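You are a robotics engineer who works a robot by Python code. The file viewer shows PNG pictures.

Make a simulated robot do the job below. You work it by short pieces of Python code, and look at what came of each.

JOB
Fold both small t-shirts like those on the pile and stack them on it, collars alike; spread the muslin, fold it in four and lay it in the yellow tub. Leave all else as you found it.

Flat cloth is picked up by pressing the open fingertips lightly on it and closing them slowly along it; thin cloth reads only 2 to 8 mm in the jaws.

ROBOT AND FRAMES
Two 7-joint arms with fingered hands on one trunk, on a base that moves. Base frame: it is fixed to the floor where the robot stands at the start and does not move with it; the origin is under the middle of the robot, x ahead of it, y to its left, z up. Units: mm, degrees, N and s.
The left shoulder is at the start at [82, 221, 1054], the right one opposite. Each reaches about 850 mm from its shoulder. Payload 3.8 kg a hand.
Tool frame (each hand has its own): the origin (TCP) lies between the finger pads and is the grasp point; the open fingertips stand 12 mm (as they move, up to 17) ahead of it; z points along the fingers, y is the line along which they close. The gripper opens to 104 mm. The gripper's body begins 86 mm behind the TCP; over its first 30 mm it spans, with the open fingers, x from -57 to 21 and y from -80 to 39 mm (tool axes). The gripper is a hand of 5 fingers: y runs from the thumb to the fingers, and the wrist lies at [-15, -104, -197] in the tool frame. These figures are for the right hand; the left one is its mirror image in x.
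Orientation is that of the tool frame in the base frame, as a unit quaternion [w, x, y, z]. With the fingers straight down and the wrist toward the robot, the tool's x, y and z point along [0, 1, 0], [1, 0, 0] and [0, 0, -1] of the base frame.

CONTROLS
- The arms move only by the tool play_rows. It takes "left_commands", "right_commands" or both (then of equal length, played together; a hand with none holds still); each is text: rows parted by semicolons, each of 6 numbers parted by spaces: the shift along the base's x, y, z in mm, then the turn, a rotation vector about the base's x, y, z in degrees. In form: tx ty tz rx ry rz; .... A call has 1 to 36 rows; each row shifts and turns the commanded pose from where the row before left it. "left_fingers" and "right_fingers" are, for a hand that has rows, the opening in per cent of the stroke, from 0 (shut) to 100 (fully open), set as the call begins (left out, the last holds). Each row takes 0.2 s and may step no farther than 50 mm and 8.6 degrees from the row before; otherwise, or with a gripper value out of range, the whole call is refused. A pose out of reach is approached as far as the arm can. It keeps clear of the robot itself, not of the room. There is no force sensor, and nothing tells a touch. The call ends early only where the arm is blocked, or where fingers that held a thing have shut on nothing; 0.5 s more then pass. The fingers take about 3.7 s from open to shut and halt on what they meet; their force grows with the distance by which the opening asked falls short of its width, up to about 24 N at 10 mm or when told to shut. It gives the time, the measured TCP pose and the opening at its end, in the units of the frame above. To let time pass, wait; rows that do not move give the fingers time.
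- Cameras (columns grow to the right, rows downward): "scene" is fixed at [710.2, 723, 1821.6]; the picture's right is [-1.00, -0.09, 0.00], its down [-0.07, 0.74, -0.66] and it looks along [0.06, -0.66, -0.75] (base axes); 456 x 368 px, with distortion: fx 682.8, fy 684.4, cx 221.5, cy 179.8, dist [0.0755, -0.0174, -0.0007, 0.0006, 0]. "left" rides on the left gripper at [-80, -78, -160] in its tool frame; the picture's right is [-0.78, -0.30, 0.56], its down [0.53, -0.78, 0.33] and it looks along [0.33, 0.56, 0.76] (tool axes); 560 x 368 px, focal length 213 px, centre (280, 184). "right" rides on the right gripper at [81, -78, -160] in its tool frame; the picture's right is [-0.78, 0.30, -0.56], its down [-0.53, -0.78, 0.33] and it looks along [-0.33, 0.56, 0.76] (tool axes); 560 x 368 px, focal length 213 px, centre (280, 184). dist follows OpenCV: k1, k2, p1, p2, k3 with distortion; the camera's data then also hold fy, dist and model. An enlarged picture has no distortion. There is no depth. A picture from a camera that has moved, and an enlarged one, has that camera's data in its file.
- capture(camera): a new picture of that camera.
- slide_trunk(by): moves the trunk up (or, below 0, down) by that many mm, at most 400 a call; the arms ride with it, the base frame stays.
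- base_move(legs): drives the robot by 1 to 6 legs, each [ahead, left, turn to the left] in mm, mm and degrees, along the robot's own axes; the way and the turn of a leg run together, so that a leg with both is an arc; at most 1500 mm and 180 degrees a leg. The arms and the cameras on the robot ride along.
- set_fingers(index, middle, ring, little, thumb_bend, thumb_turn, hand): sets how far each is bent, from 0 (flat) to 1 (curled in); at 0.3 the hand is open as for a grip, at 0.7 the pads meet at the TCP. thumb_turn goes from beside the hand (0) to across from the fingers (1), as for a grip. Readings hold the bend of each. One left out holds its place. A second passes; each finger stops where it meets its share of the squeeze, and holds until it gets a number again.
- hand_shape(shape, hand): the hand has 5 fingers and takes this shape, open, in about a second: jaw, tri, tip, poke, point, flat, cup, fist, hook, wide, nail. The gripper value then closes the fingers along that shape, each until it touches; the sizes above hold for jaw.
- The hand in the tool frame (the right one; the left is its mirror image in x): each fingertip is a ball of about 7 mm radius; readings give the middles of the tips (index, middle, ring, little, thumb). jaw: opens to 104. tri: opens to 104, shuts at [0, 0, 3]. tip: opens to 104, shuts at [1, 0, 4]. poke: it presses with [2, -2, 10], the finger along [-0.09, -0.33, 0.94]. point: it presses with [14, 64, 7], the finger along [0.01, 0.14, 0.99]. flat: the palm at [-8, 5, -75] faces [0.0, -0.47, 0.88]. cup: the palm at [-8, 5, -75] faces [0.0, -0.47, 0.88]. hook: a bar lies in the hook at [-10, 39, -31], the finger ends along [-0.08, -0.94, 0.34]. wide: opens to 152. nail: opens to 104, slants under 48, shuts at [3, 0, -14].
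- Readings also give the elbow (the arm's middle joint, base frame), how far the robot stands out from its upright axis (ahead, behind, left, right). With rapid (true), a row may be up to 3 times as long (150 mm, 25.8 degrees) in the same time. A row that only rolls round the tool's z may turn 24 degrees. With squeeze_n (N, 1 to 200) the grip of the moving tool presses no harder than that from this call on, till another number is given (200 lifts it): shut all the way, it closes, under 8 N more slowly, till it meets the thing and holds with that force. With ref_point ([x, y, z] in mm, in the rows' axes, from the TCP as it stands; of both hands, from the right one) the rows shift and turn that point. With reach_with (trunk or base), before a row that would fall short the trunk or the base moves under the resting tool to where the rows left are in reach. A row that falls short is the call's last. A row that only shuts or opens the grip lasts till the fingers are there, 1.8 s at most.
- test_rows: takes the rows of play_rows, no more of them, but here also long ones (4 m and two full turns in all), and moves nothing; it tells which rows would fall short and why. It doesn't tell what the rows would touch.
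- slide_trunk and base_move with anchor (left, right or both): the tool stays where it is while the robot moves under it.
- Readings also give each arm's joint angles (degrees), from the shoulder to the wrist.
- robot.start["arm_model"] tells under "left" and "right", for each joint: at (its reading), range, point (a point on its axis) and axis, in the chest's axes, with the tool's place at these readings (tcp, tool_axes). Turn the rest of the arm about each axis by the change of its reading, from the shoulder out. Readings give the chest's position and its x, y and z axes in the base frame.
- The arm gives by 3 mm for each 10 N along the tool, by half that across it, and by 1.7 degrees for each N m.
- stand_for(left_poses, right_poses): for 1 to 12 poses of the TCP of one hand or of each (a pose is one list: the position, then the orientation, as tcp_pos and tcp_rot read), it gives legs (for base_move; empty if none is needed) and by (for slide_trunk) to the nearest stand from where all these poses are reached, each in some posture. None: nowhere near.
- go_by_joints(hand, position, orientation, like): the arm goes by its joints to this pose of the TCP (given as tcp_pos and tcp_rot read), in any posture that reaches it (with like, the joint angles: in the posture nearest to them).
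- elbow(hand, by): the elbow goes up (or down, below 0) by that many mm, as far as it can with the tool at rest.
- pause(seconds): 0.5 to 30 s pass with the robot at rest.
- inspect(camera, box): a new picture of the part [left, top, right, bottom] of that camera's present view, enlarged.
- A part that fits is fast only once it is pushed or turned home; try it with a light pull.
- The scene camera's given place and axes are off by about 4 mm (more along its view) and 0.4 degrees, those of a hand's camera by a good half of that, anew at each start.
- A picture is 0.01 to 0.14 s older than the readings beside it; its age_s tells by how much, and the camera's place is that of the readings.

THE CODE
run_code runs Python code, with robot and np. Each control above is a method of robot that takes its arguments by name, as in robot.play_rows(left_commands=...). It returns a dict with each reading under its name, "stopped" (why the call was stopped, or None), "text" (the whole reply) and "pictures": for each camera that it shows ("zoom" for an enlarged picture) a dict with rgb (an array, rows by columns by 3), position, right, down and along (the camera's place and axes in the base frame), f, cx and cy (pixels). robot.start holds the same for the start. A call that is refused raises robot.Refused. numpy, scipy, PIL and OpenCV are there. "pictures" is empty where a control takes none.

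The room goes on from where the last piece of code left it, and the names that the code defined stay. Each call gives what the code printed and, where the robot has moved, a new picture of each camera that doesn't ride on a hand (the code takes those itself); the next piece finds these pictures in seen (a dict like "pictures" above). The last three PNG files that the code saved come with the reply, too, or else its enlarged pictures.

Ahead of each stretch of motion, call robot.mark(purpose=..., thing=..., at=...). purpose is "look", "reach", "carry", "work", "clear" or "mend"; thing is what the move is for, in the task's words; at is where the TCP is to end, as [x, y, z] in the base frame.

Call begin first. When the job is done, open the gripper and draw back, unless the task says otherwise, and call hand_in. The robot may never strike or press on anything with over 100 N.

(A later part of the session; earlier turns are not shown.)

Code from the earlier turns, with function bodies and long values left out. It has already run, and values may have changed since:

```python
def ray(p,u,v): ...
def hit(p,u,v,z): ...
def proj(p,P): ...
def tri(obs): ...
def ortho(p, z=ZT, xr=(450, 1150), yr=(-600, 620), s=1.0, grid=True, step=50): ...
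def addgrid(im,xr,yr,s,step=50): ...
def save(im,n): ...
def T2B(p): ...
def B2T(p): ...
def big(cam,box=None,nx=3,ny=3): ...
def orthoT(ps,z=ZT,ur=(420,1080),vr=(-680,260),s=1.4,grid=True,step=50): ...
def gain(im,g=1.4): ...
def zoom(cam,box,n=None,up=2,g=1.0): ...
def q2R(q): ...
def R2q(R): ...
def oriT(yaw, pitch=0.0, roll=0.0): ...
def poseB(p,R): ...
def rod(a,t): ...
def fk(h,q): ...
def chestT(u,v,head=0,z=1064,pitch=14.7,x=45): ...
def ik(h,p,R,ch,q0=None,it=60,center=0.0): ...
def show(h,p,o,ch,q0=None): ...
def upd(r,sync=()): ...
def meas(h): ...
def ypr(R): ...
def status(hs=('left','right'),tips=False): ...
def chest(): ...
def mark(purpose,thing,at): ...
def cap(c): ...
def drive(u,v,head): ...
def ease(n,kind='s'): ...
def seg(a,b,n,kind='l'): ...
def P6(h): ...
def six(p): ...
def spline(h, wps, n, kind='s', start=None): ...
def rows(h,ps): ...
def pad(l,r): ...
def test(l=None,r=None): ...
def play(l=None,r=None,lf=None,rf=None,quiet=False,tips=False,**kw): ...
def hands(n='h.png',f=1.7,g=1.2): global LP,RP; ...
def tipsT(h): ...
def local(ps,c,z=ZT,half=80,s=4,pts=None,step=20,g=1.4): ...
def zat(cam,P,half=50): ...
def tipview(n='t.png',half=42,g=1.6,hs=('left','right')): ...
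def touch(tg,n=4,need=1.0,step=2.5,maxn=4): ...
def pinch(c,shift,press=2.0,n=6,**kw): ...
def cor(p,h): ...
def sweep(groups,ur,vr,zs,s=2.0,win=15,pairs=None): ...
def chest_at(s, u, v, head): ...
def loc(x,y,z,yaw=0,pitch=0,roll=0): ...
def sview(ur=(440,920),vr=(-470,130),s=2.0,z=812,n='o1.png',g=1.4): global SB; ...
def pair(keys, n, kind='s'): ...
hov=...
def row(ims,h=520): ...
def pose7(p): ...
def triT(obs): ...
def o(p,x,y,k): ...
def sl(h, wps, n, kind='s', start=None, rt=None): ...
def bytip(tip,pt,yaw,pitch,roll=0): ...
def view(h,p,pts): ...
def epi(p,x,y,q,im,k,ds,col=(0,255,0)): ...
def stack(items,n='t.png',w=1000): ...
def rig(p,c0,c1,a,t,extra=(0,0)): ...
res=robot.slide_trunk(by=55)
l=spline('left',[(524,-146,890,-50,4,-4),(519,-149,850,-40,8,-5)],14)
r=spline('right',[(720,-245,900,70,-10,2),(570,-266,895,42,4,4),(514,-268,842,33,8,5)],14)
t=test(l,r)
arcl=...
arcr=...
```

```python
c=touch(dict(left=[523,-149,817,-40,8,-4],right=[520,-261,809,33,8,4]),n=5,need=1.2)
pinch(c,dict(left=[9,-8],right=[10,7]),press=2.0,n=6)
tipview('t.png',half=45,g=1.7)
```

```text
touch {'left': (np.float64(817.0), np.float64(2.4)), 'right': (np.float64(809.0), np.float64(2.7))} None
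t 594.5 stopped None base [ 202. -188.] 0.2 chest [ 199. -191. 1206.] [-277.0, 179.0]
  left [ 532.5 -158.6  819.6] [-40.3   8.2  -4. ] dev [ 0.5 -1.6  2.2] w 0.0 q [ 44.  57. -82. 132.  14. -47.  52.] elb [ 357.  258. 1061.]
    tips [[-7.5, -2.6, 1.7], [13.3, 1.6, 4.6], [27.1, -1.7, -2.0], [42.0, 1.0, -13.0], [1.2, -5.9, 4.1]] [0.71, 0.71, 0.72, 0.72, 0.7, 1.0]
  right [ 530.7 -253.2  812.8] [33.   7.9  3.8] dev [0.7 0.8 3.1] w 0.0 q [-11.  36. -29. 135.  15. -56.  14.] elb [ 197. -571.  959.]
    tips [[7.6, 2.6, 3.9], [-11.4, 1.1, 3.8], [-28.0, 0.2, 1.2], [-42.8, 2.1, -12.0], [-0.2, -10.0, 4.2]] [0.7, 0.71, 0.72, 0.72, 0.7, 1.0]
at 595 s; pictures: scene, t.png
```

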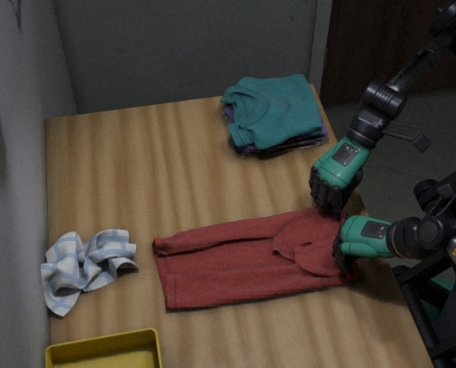

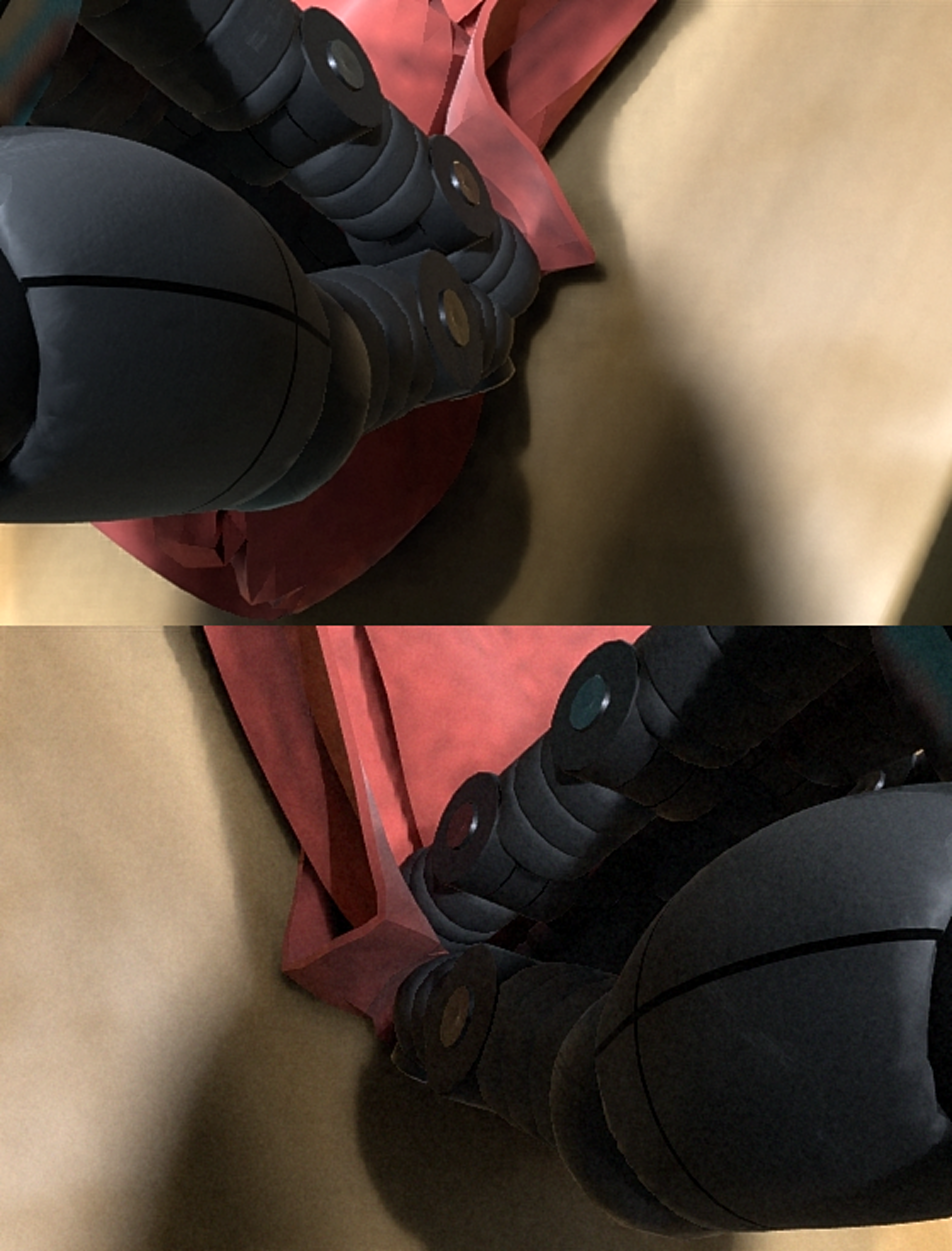

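```python
arcl=[(548,-155,858,-40,6,-4),(606,-148,922,-38,-2,-5),(688,-143,948,-36,-10,-5),(778,-139,918,-34,-18,-5),(838,-136,858,-33,-22,-5)]
arcr=[(545,-254,850,33,6,4),(602,-252,914,34,-2,5),(683,-248,940,35,-10,5),(773,-244,910,36,-18,5),(834,-241,850,37,-22,5)]
l=spline('left',arcl,24); r=spline('right',arcr,24)
t=test(l,r)
if t['text'].startswith('every'):
    mark('work','red t-shirt: fold it in half',[836,-188,855])
    play(l[:6],r[:6],tips=True)
    tipview('t.png',half=60,g=1.7)
```

```text
left 24 max step 21.4 mm 2.0 deg
right 24 max step 21.3 mm 2.0 deg
every row is in reach
left fingertips at the last pose, as now bent (base frame): [[844.0, 92.0, 854.0], [847.0, 110.0, 852.0], [850.0, 124.0, 858.0], [860.0, 137.0, 866.0], [842.0, 100.0, 856.0]]
right fingertips at the last pose, as now bent (base frame): [[864.0, 1.0, 847.0], [877.0, -13.0, 847.0], [890.0, -22.0, 849.0], [906.0, -27.0, 859.0], [862.0, -12.0, 851.0]]
t 596.7 stopped None base [ 202. -188.] 0.2 chest [ 200. -191. 1205.] [-277.0, 179.0]
  left [ 569.2 -152.8  889.5] [-39.6   3.   -4.7] dev [ 0.2 -0.6  0.4] w 0.0 q [ 58.  56. -78. 133.  39. -56.  45.] elb [ 393.  255. 1094.]
    tips [[-6.4, 2.3, 3.9], [14.7, 1.5, 5.1], [26.5, -2.6, -1.4], [42.0, 1.0, -13.0], [1.2, -2.4, 2.9]] [0.7, 0.71, 0.73, 0.72, 0.7, 1.0]
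  right [ 566.6 -253.1  883.7] [33.2  2.9  4.3] dev [0.6 0.4 2. ] w 0.0 q [  6.  32. -28. 136.  26. -78.  15.] elb [ 271. -553.  947.]
    tips [[7.6, 2.6, 3.9], [-10.7, -0.1, 3.6], [-28.0, 0.2, 1.2], [-42.8, 2.1, -12.0], [0.2, -7.3, 3.1]] [0.7, 0.72, 0.72, 0.72, 0.7, 1.0]
at 598 s; pictures: scene, t.png
```

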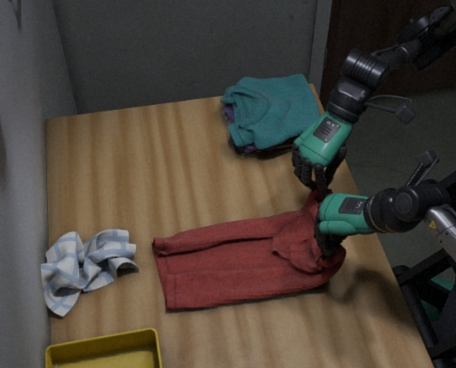

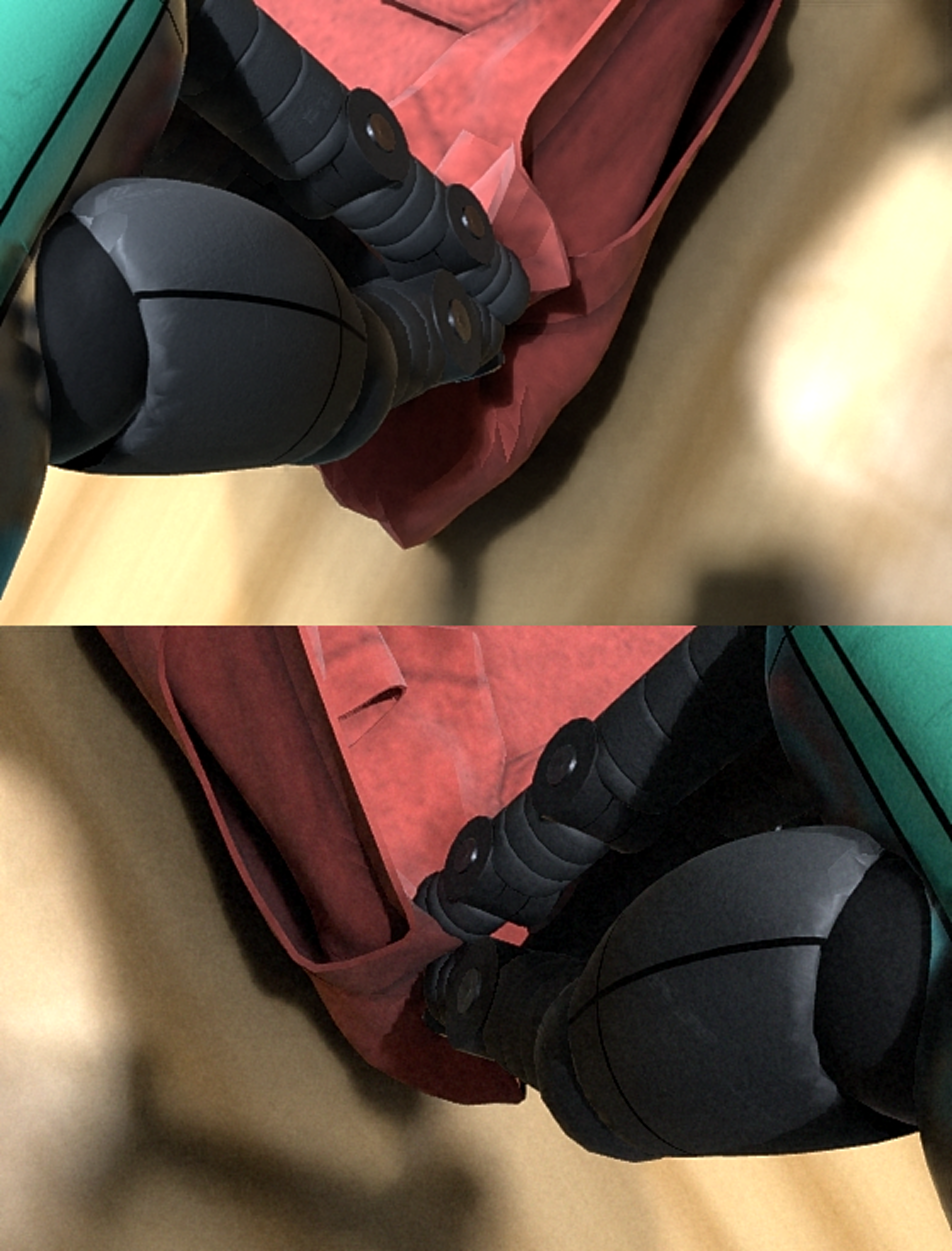

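```python
pl=meas('left')[0]
C=zat('scene',pl+[0,0,-20],32); B=zat('right',pl+[0,0,-10],45); A=zat('left',meas('right')[0]+[0,0,-20],60)
stack([(C,1.9),(B,1.7)],'t1.png',900); stack([(A,1.7)],'t2.png',900)
```

```text
at 598 s; pictures: t1.png, t2.png
```

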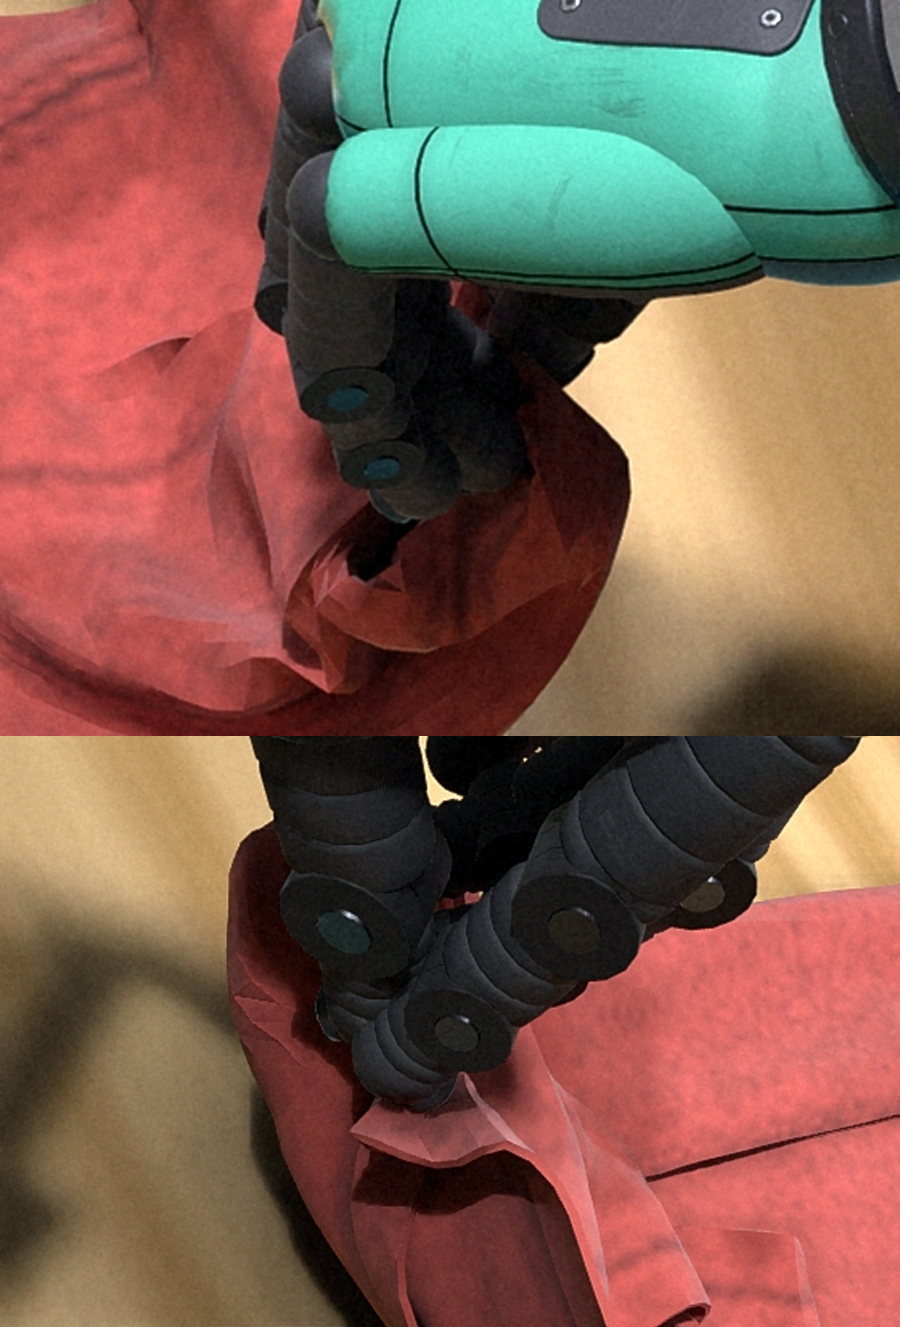

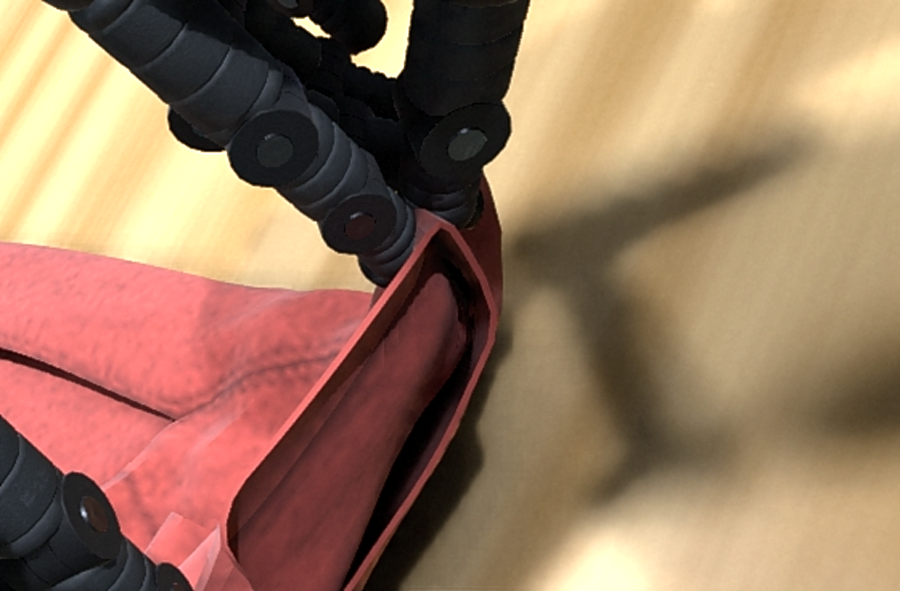

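```python
play(l[6:15],r[6:15],quiet=True)
hands('h0.png')
pl=meas('left')[0]; C=zat('scene',pl+[-20,-30,-50],50); stack([(C,1.8)],'t1.png',900)
status(tips=True)
```

```text
t 600.1 stopped None base [ 202. -188.] 0.2 chest [ 199. -191. 1206.] [-277.0, 179.0]
  left [ 730.8 -141.7  940. ] [-34.9 -13.7  -5. ] dev [ 0.7 -0.7  0.1] w 0.0 q [ 76.  33. -73.  90.  70. -73.  22.] elb [ 488.  164. 1127.]
    tips [[-6.4, 2.3, 3.9], [14.1, 2.4, 5.7], [26.5, -2.6, -1.4], [42.0, 1.0, -13.0], [1.2, -2.4, 2.9]] [0.7, 0.71, 0.73, 0.72, 0.7, 1.0]
  right [ 727.1 -245.1  932.8] [ 35.5 -14.1   4.9] dev [0.7 0.9 1.4] w 0.0 q [ 48.  14. -32.  91.  39. -96.   5.] elb [ 452. -467. 1009.]
    tips [[6.9, 3.7, 5.0], [-11.0, -5.1, 0.8], [-28.0, 0.2, 1.2], [-42.8, 2.1, -12.0], [-0.4, -5.1, 2.7]] [0.68, 0.73, 0.72, 0.72, 0.7, 1.0]
at 600 s; pictures: scene, h0.png, t1.png
```

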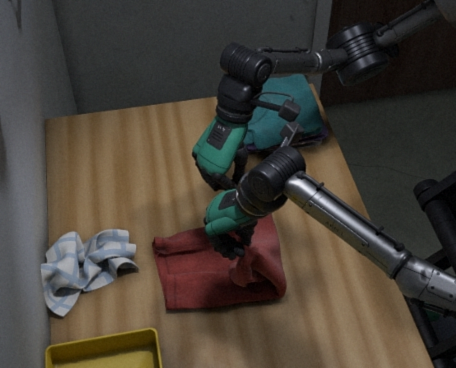

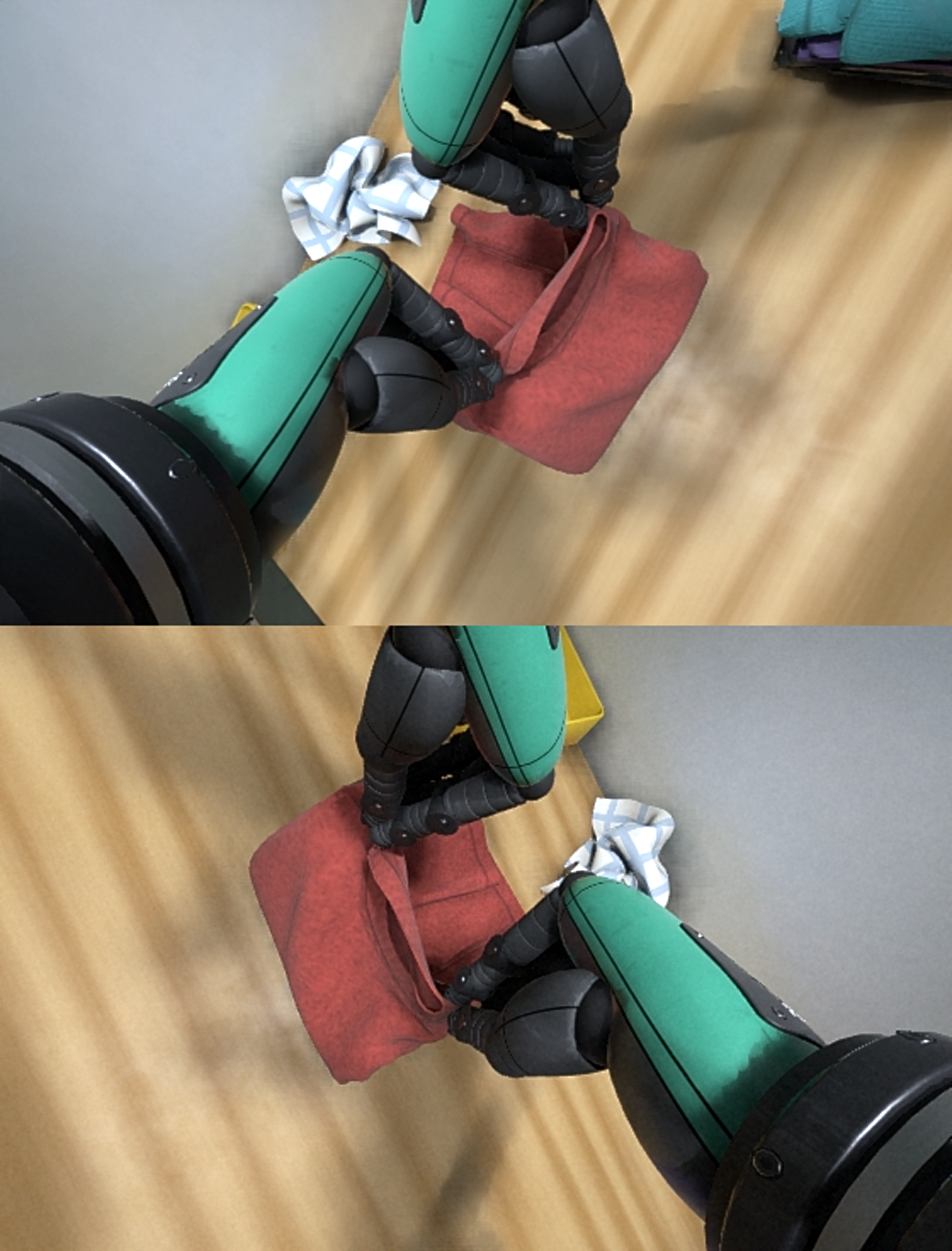

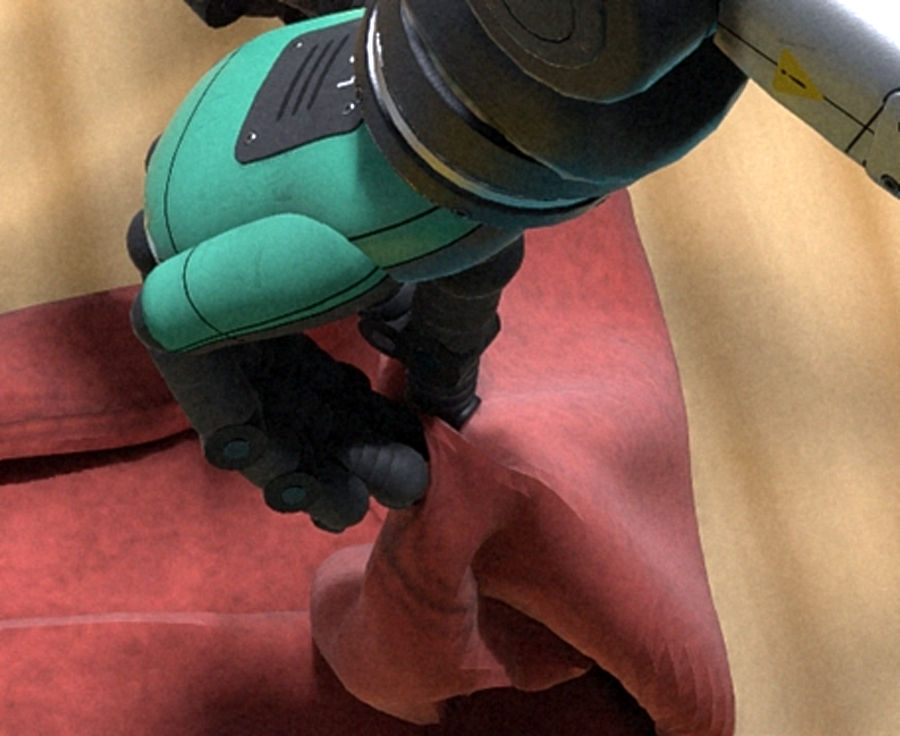

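```python
play(l[15:],r[15:],tips=True)
hands('h.png')
C=zat('scene',[770,-170,830],55); stack([(C,1.8)],'t1.png',1000)
sview(ur=(540,940),vr=(-400,20),s=2.2,n='o2.png',z=825)
```

```text
t 603.1 stopped None base [ 202. -188.] 0.2 chest [ 200. -191. 1204.] [-277.0, 179.0]
  left [ 838.2 -136.   858.9] [-32.8 -21.8  -5.1] dev [0.2 0.  0.9] w 0.0 q [ 80.  -2. -73.  20.  77. -68. -12.] elb [ 523.   -8. 1136.]
    tips [[-7.6, 1.5, 4.1], [14.1, 2.4, 5.7], [26.5, -2.6, -1.4], [42.0, 1.0, -13.0], [1.2, -2.4, 2.9]] [0.7, 0.71, 0.73, 0.72, 0.7, 1.0]
  right [ 832.9 -240.6  851.5] [ 36.7 -22.4   4.6] dev [-1.1  0.4  1.5] w 0.0 q [ 80. -10. -42.   8.  48. -69. -22.] elb [ 519. -343. 1147.]
    tips [[6.0, 4.9, 5.5], [-11.3, -4.4, 2.0], [-28.0, 0.2, 1.2], [-42.8, 2.1, -12.0], [-1.1, -3.4, 3.1]] [0.68, 0.73, 0.71, 0.72, 0.7, 1.0]
at 603 s; pictures: scene, h.png, t1.png, o2.png
```

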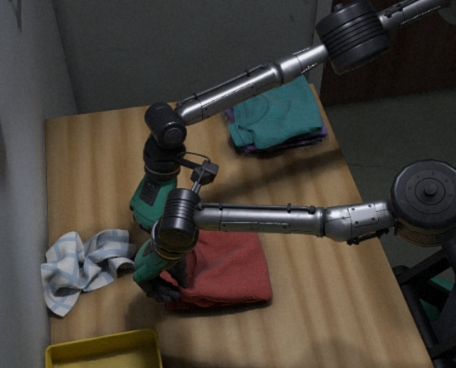

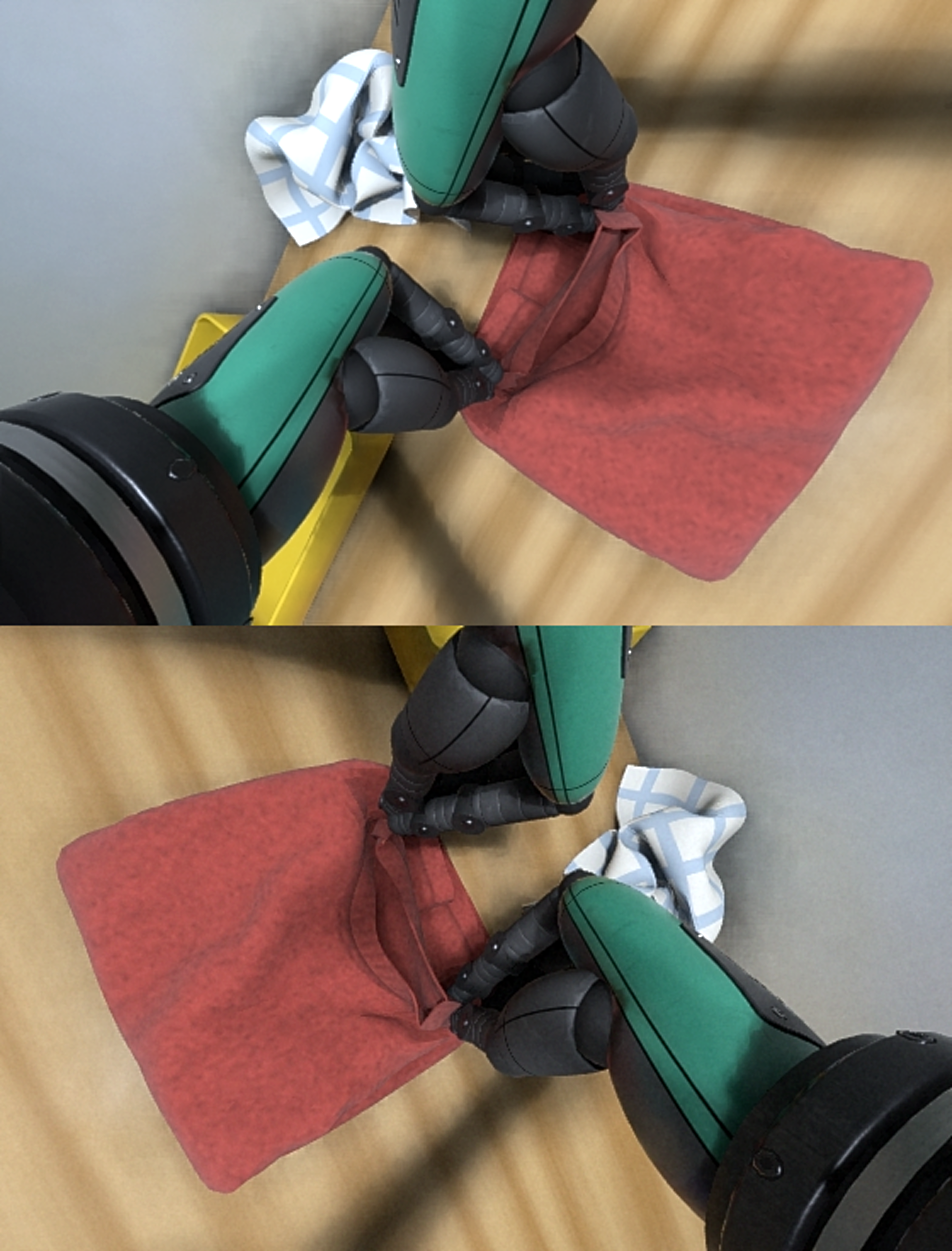

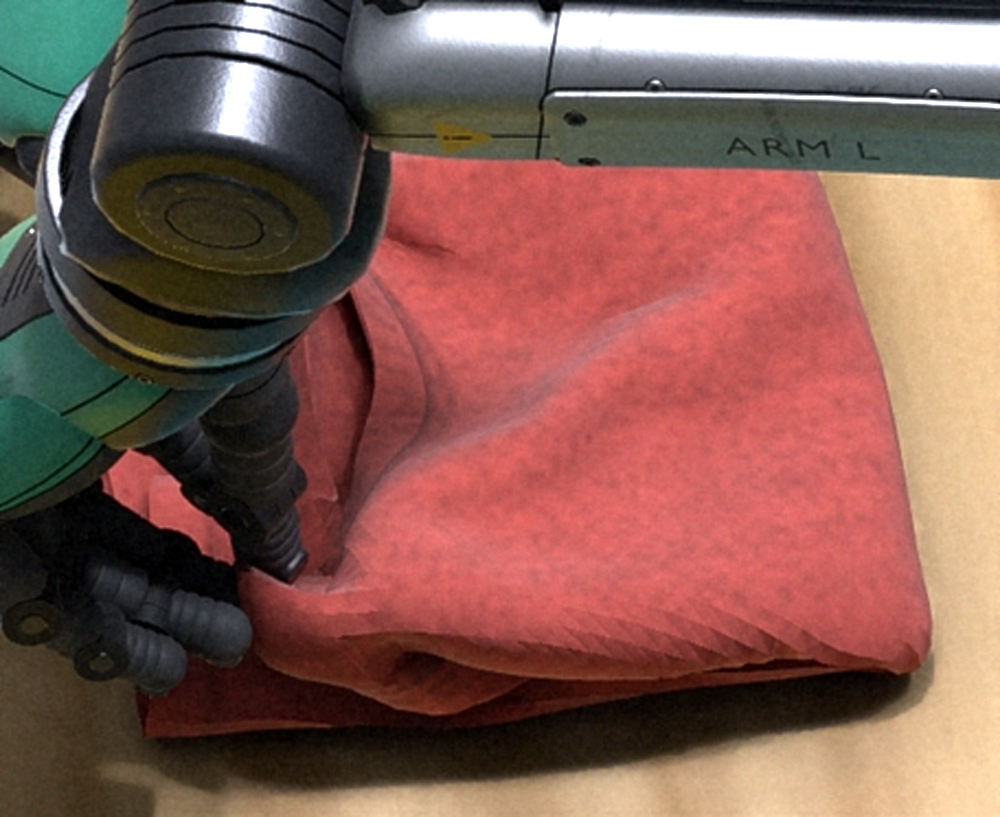

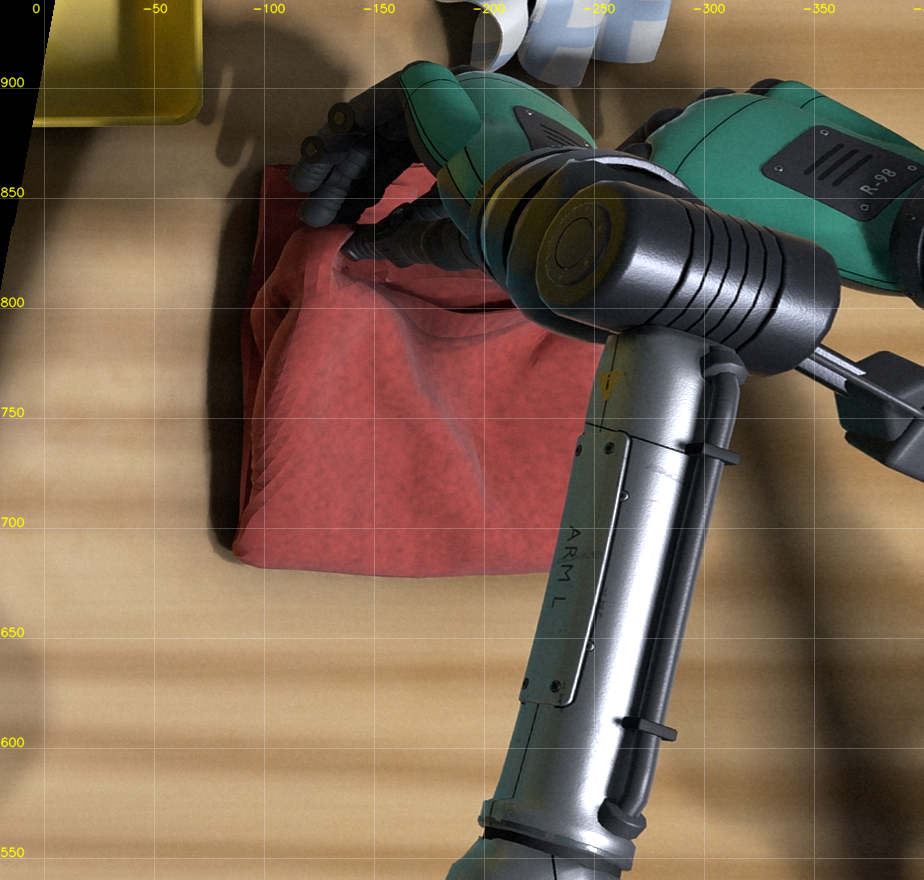

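```python
mark('clear','red t-shirt: shoulders',[820,-188,900])
l=seg(P6('left'),(840,-135,854,-33,-22,-5),4)+spline('left',[(836,-132,872,-33,-18,-5),(815,-128,900,-31,-12,-5)],6,start=(840,-135,854,-33,-22,-5))
r=seg(P6('right'),(832,-242,846,37,-20,5),4)+spline('right',[(829,-245,864,36,-17,5),(810,-249,892,33,-12,5)],6,start=(832,-242,846,37,-20,5))
t=test(l,r)
if t['text'].startswith('every'):
    play(l,r,lf=24,rf=24)
    hands('h.png')
    A=zat('left',[830,-200,830],70); B=zat('right',[830,-170,830],70); stack([(A,1.6),(B,1.6)],'t1.png',900)
    C=zat('scene',[780,-170,830],55); stack([(C,1.8)],'t2.png',1000)
```

```text
left 10 max step 11.0 mm 2.1 deg
right 10 max step 10.6 mm 1.8 deg
every row is in reach
left fingertips at the last pose, as now bent (base frame): [[819.0, 91.0, 897.0], [825.0, 111.0, 894.0], [824.0, 125.0, 900.0], [833.0, 139.0, 908.0], [817.0, 100.0, 898.0]]
right fingertips at the last pose, as now bent (base frame): [[845.0, -11.0, 888.0], [853.0, -29.0, 892.0], [868.0, -38.0, 890.0], [883.0, -45.0, 901.0], [845.0, -23.0, 891.0]]
t 605.8 stopped None base [ 202. -188.] 0.2 chest [ 199. -191. 1206.] [-277.0, 179.0]
  left [ 815.3 -127.8  900.2] [-30.8 -11.6  -5. ] dev [0.3 0.2 0.2] w 24.4 q [ 75.  23. -72.  65.  70. -65.  10.] elb [ 505.  117. 1117.]
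  right [ 810.6 -248.9  893.1] [ 33.1 -12.4   4.8] dev [0.6 0.1 1.1] w 24.4 q [ 62.  15. -47.  65.  50. -77.   1.] elb [ 491. -466. 1061.]
at 606 s; pictures: scene, h.png, t1.png, t2.png
```

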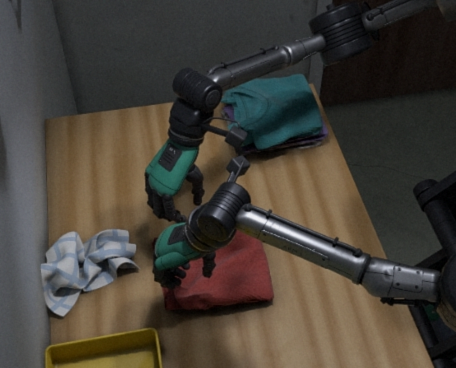

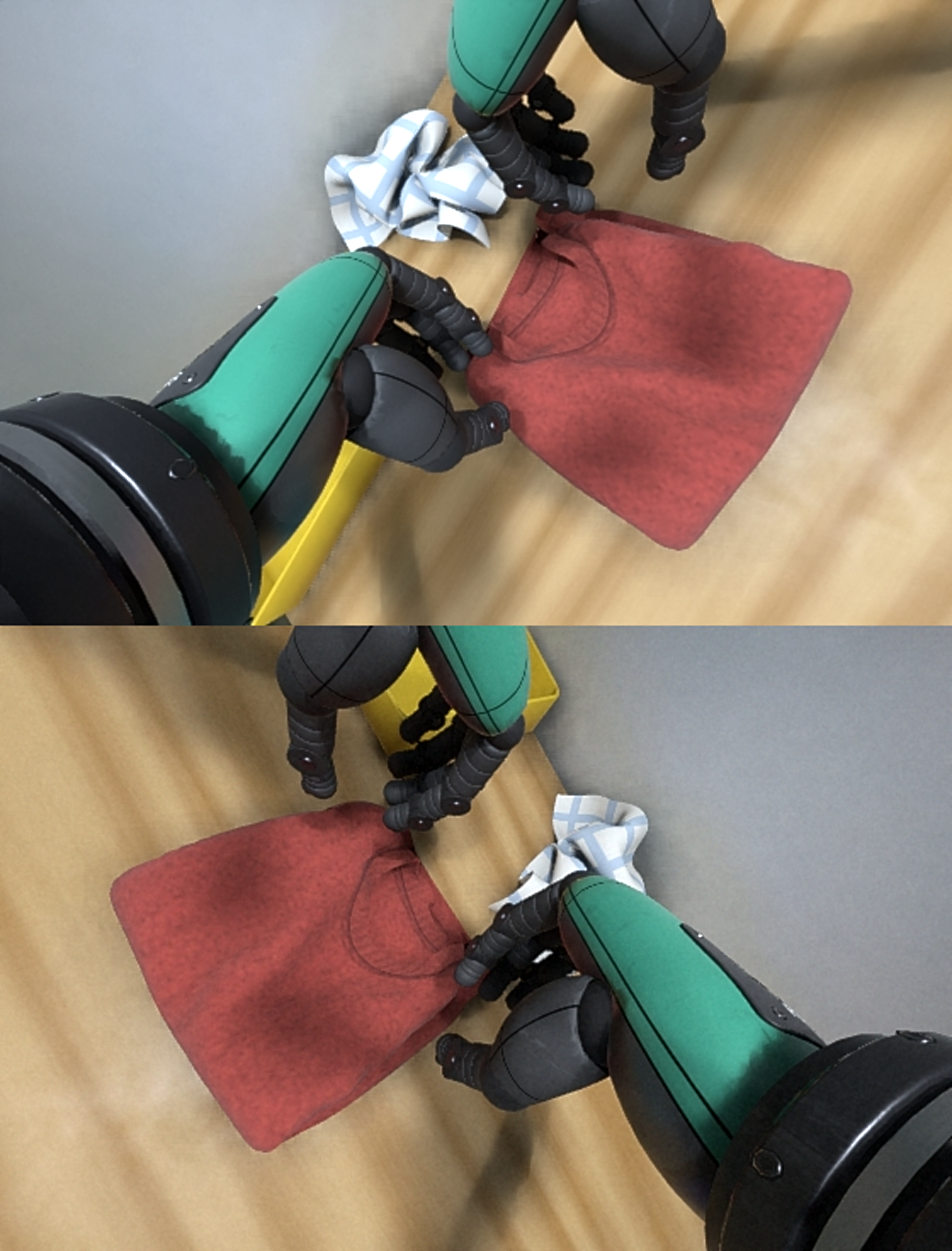

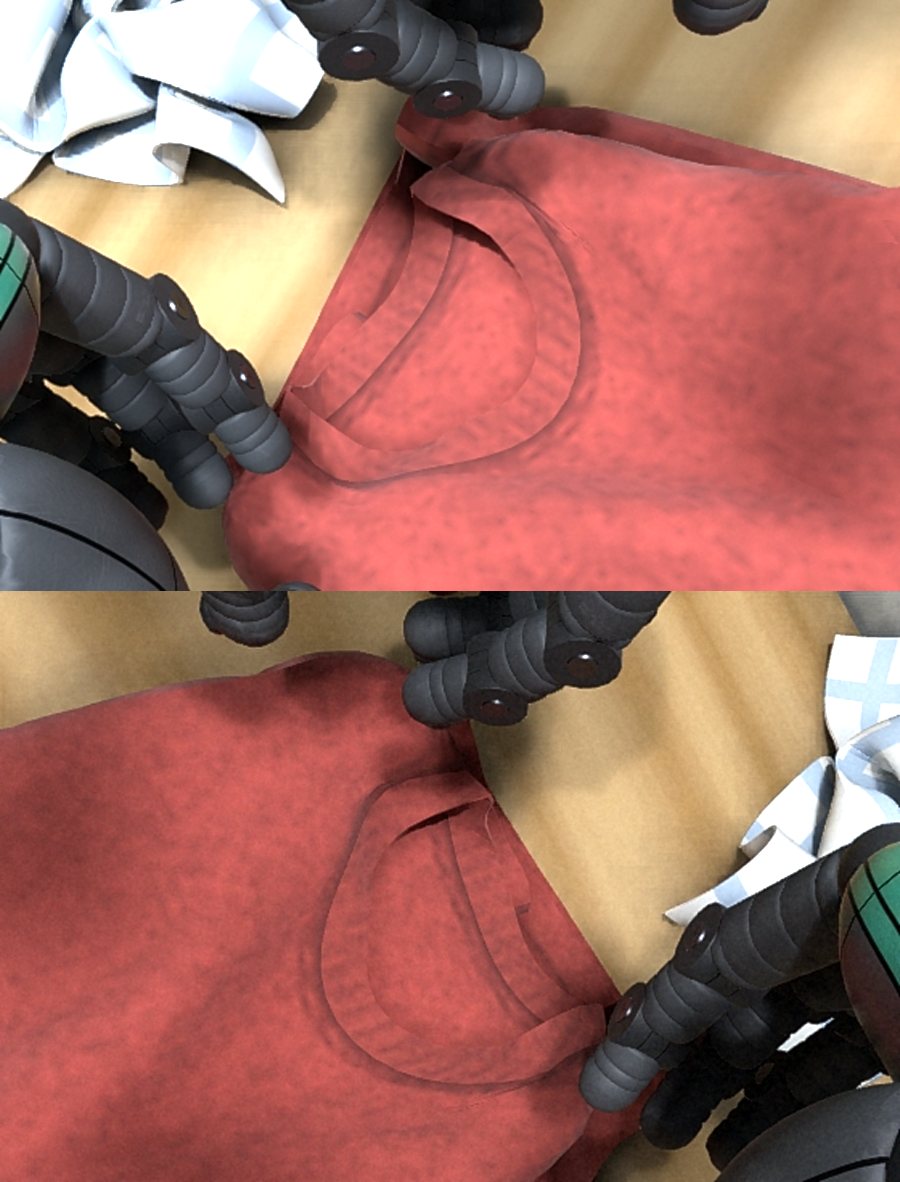

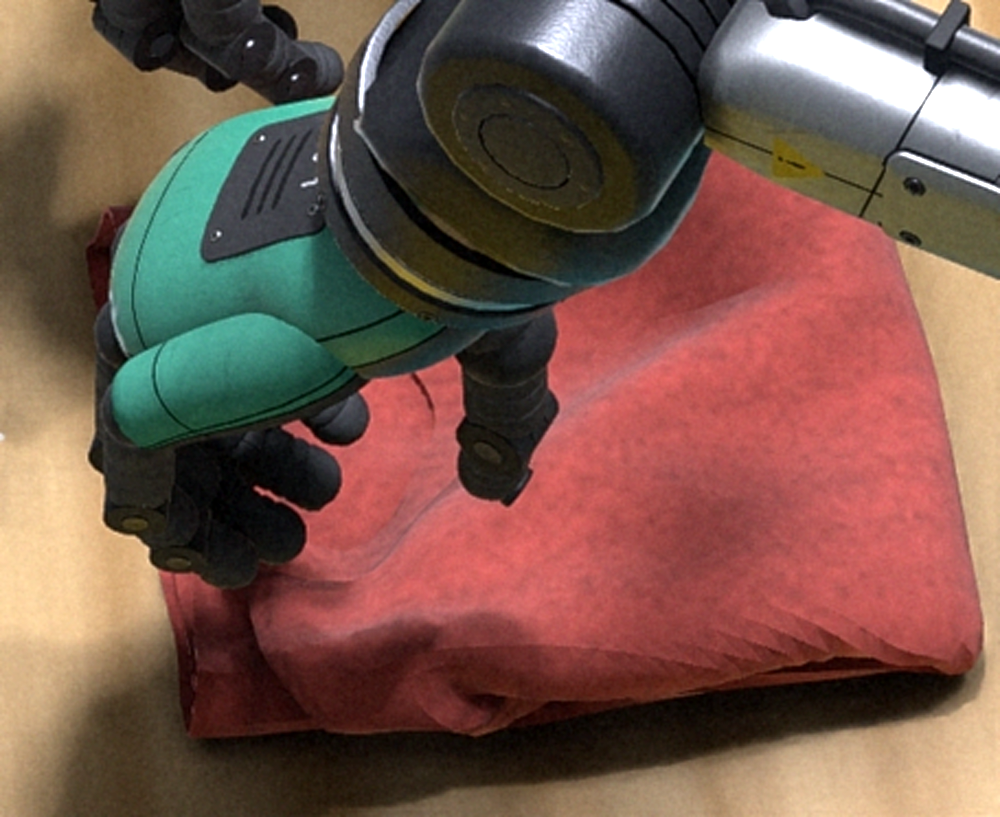

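```python
l=spline('left',[(750,-128,900,-26,2,-6),(696,-130,858,-22,12,-6)],9)
r=spline('right',[(744,-250,893,27,2,6),(689,-250,850,22,12,6)],9)
t=test(l,r)
if t['text'].startswith('every'):
    mark('reach','red t-shirt: fold end',[692,-190,818])
    play(l,r,lf=33,rf=33)
    hov(zl=815,zr=808)
    sview(ur=(440,940),vr=(-640,-40),s=1.8,n='o2.png',z=825)
```

```text
left 9 max step 18.4 mm 3.7 deg
right 9 max step 18.8 mm 3.8 deg
every row is in reach
left fingertips at the last pose, as now bent (base frame): [[725.0, 56.0, 859.0], [727.0, 72.0, 857.0], [729.0, 90.0, 860.0], [730.0, 105.0, 870.0], [687.0, 66.0, 851.0]]
right fingertips at the last pose, as now bent (base frame): [[744.0, -35.0, 852.0], [754.0, -48.0, 851.0], [765.0, -62.0, 853.0], [774.0, -74.0, 864.0], [716.0, -64.0, 844.0]]
t 608.0 stopped None base [ 202. -188.] 0.2 chest [ 199. -191. 1206.] [-277.0, 179.0]
  left [ 696.  -129.9  857.9] [-22.2  12.   -6.3] dev [ 0.   0.1 -0.1] w 32.2 q [ 50.  49. -71. 114.  25. -48.  54.] elb [ 398.  230. 1059.]
  right [ 689.  -249.6  851.8] [21.8 12.   5.9] dev [-0.   0.4  1.8] w 32.8 q [ 24.  36. -42. 115.  21. -56.  32.] elb [ 341. -567.  976.]
at 608 s; pictures: scene, o1.png, o2.png
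```

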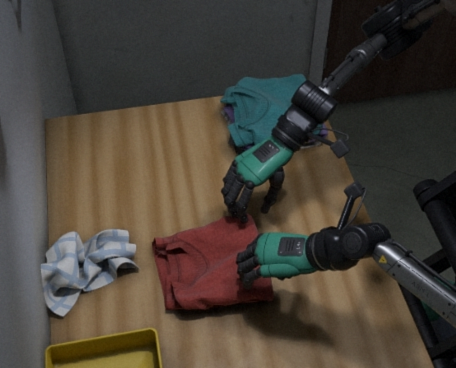

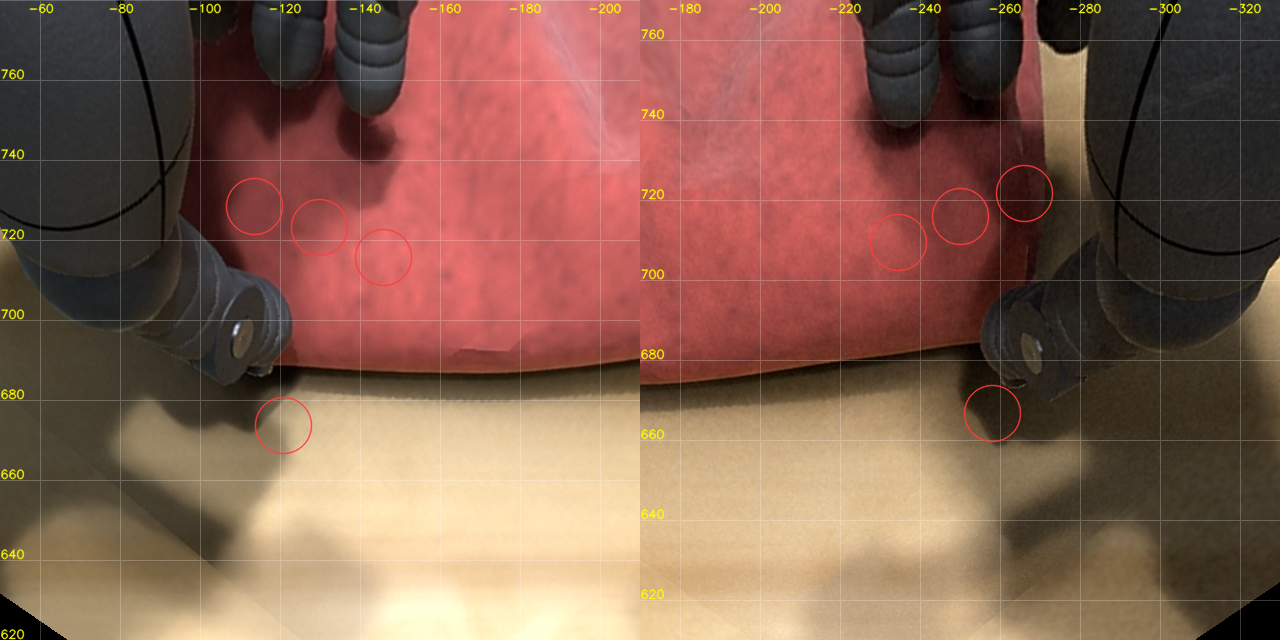

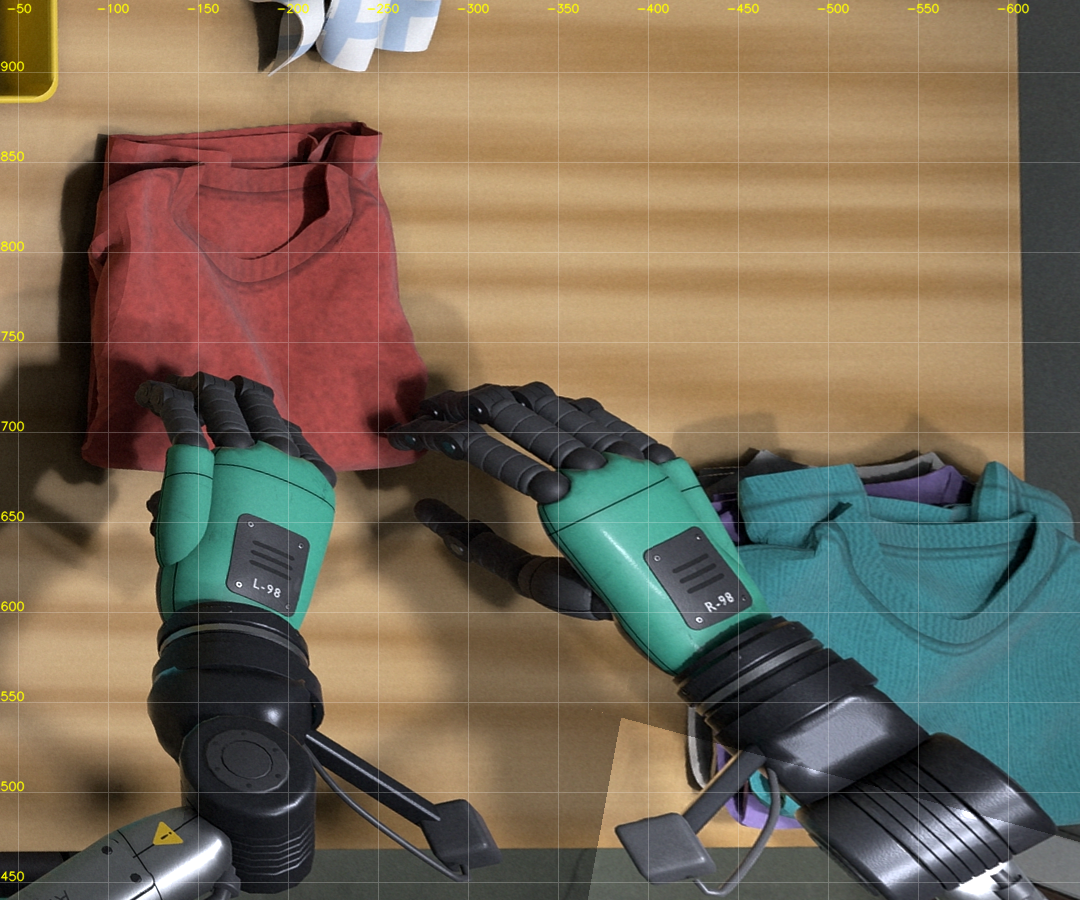

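```python
l=spline('left',[(686,-127,844,-22,12,-6),(704,-126,831,-22,12,-6)],6,kind='l')
r=spline('right',[(680,-244,836,22,12,6),(698,-243,823,22,12,6)],6,kind='l')
play(l,r,quiet=True)
c=touch(dict(left=[706,-126,819,-22,12,-6],right=[700,-243,811,22,12,6]),n=3,need=1.5)
tipview('t0.png',half=55,g=1.7)
pinch(c,dict(left=[11,-4],right=[11,4]),press=2.0,n=7)
tipview('t.png',half=55,g=1.7)
sview(ur=(540,940),vr=(-400,20),s=2.2,n='o2.png',z=825)
```

```text
touch {'left': (np.float64(819.0), np.float64(3.8)), 'right': (np.float64(811.0), np.float64(1.4))} None
touch {'left': (np.float64(819.0), np.float64(3.6)), 'right': (np.float64(808.5), np.float64(3.5))} None
t 614.9 stopped None base [ 202. -188.] 0.2 chest [ 197. -191. 1206.] [-277.0, 179.0]
  left [ 716.8 -130.5  824.7] [-22.1  12.6  -6.3] dev [-0.2 -0.5  4.1] w 0.0 q [ 48.  45. -71. 106.  23. -42.  53.] elb [ 402.  216. 1045.]
    tips [[-5.4, 3.7, 4.3], [9.3, 6.3, 3.1], [28.0, 2.1, 1.1], [42.8, 0.8, -11.9], [0.2, -11.0, 3.0]] [0.68, 0.7, 0.71, 0.72, 0.68, 1.0]
  right [ 712.1 -237.8  814.5] [21.9 12.1  5.8] dev [1.1 1.2 4.5] w 0.0 q [ 26.  31. -44. 105.  20. -50.  30.] elb [ 351. -546.  966.]
    tips [[2.2, 6.4, 5.3], [-11.3, 8.1, 4.3], [-27.9, -0.8, -0.3], [-43.0, 2.4, -12.0], [-1.0, -10.0, 2.8]] [0.66, 0.7, 0.72, 0.72, 0.69, 1.0]
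at 615 s; pictures: scene, t0.png, t.png, o2.png
```

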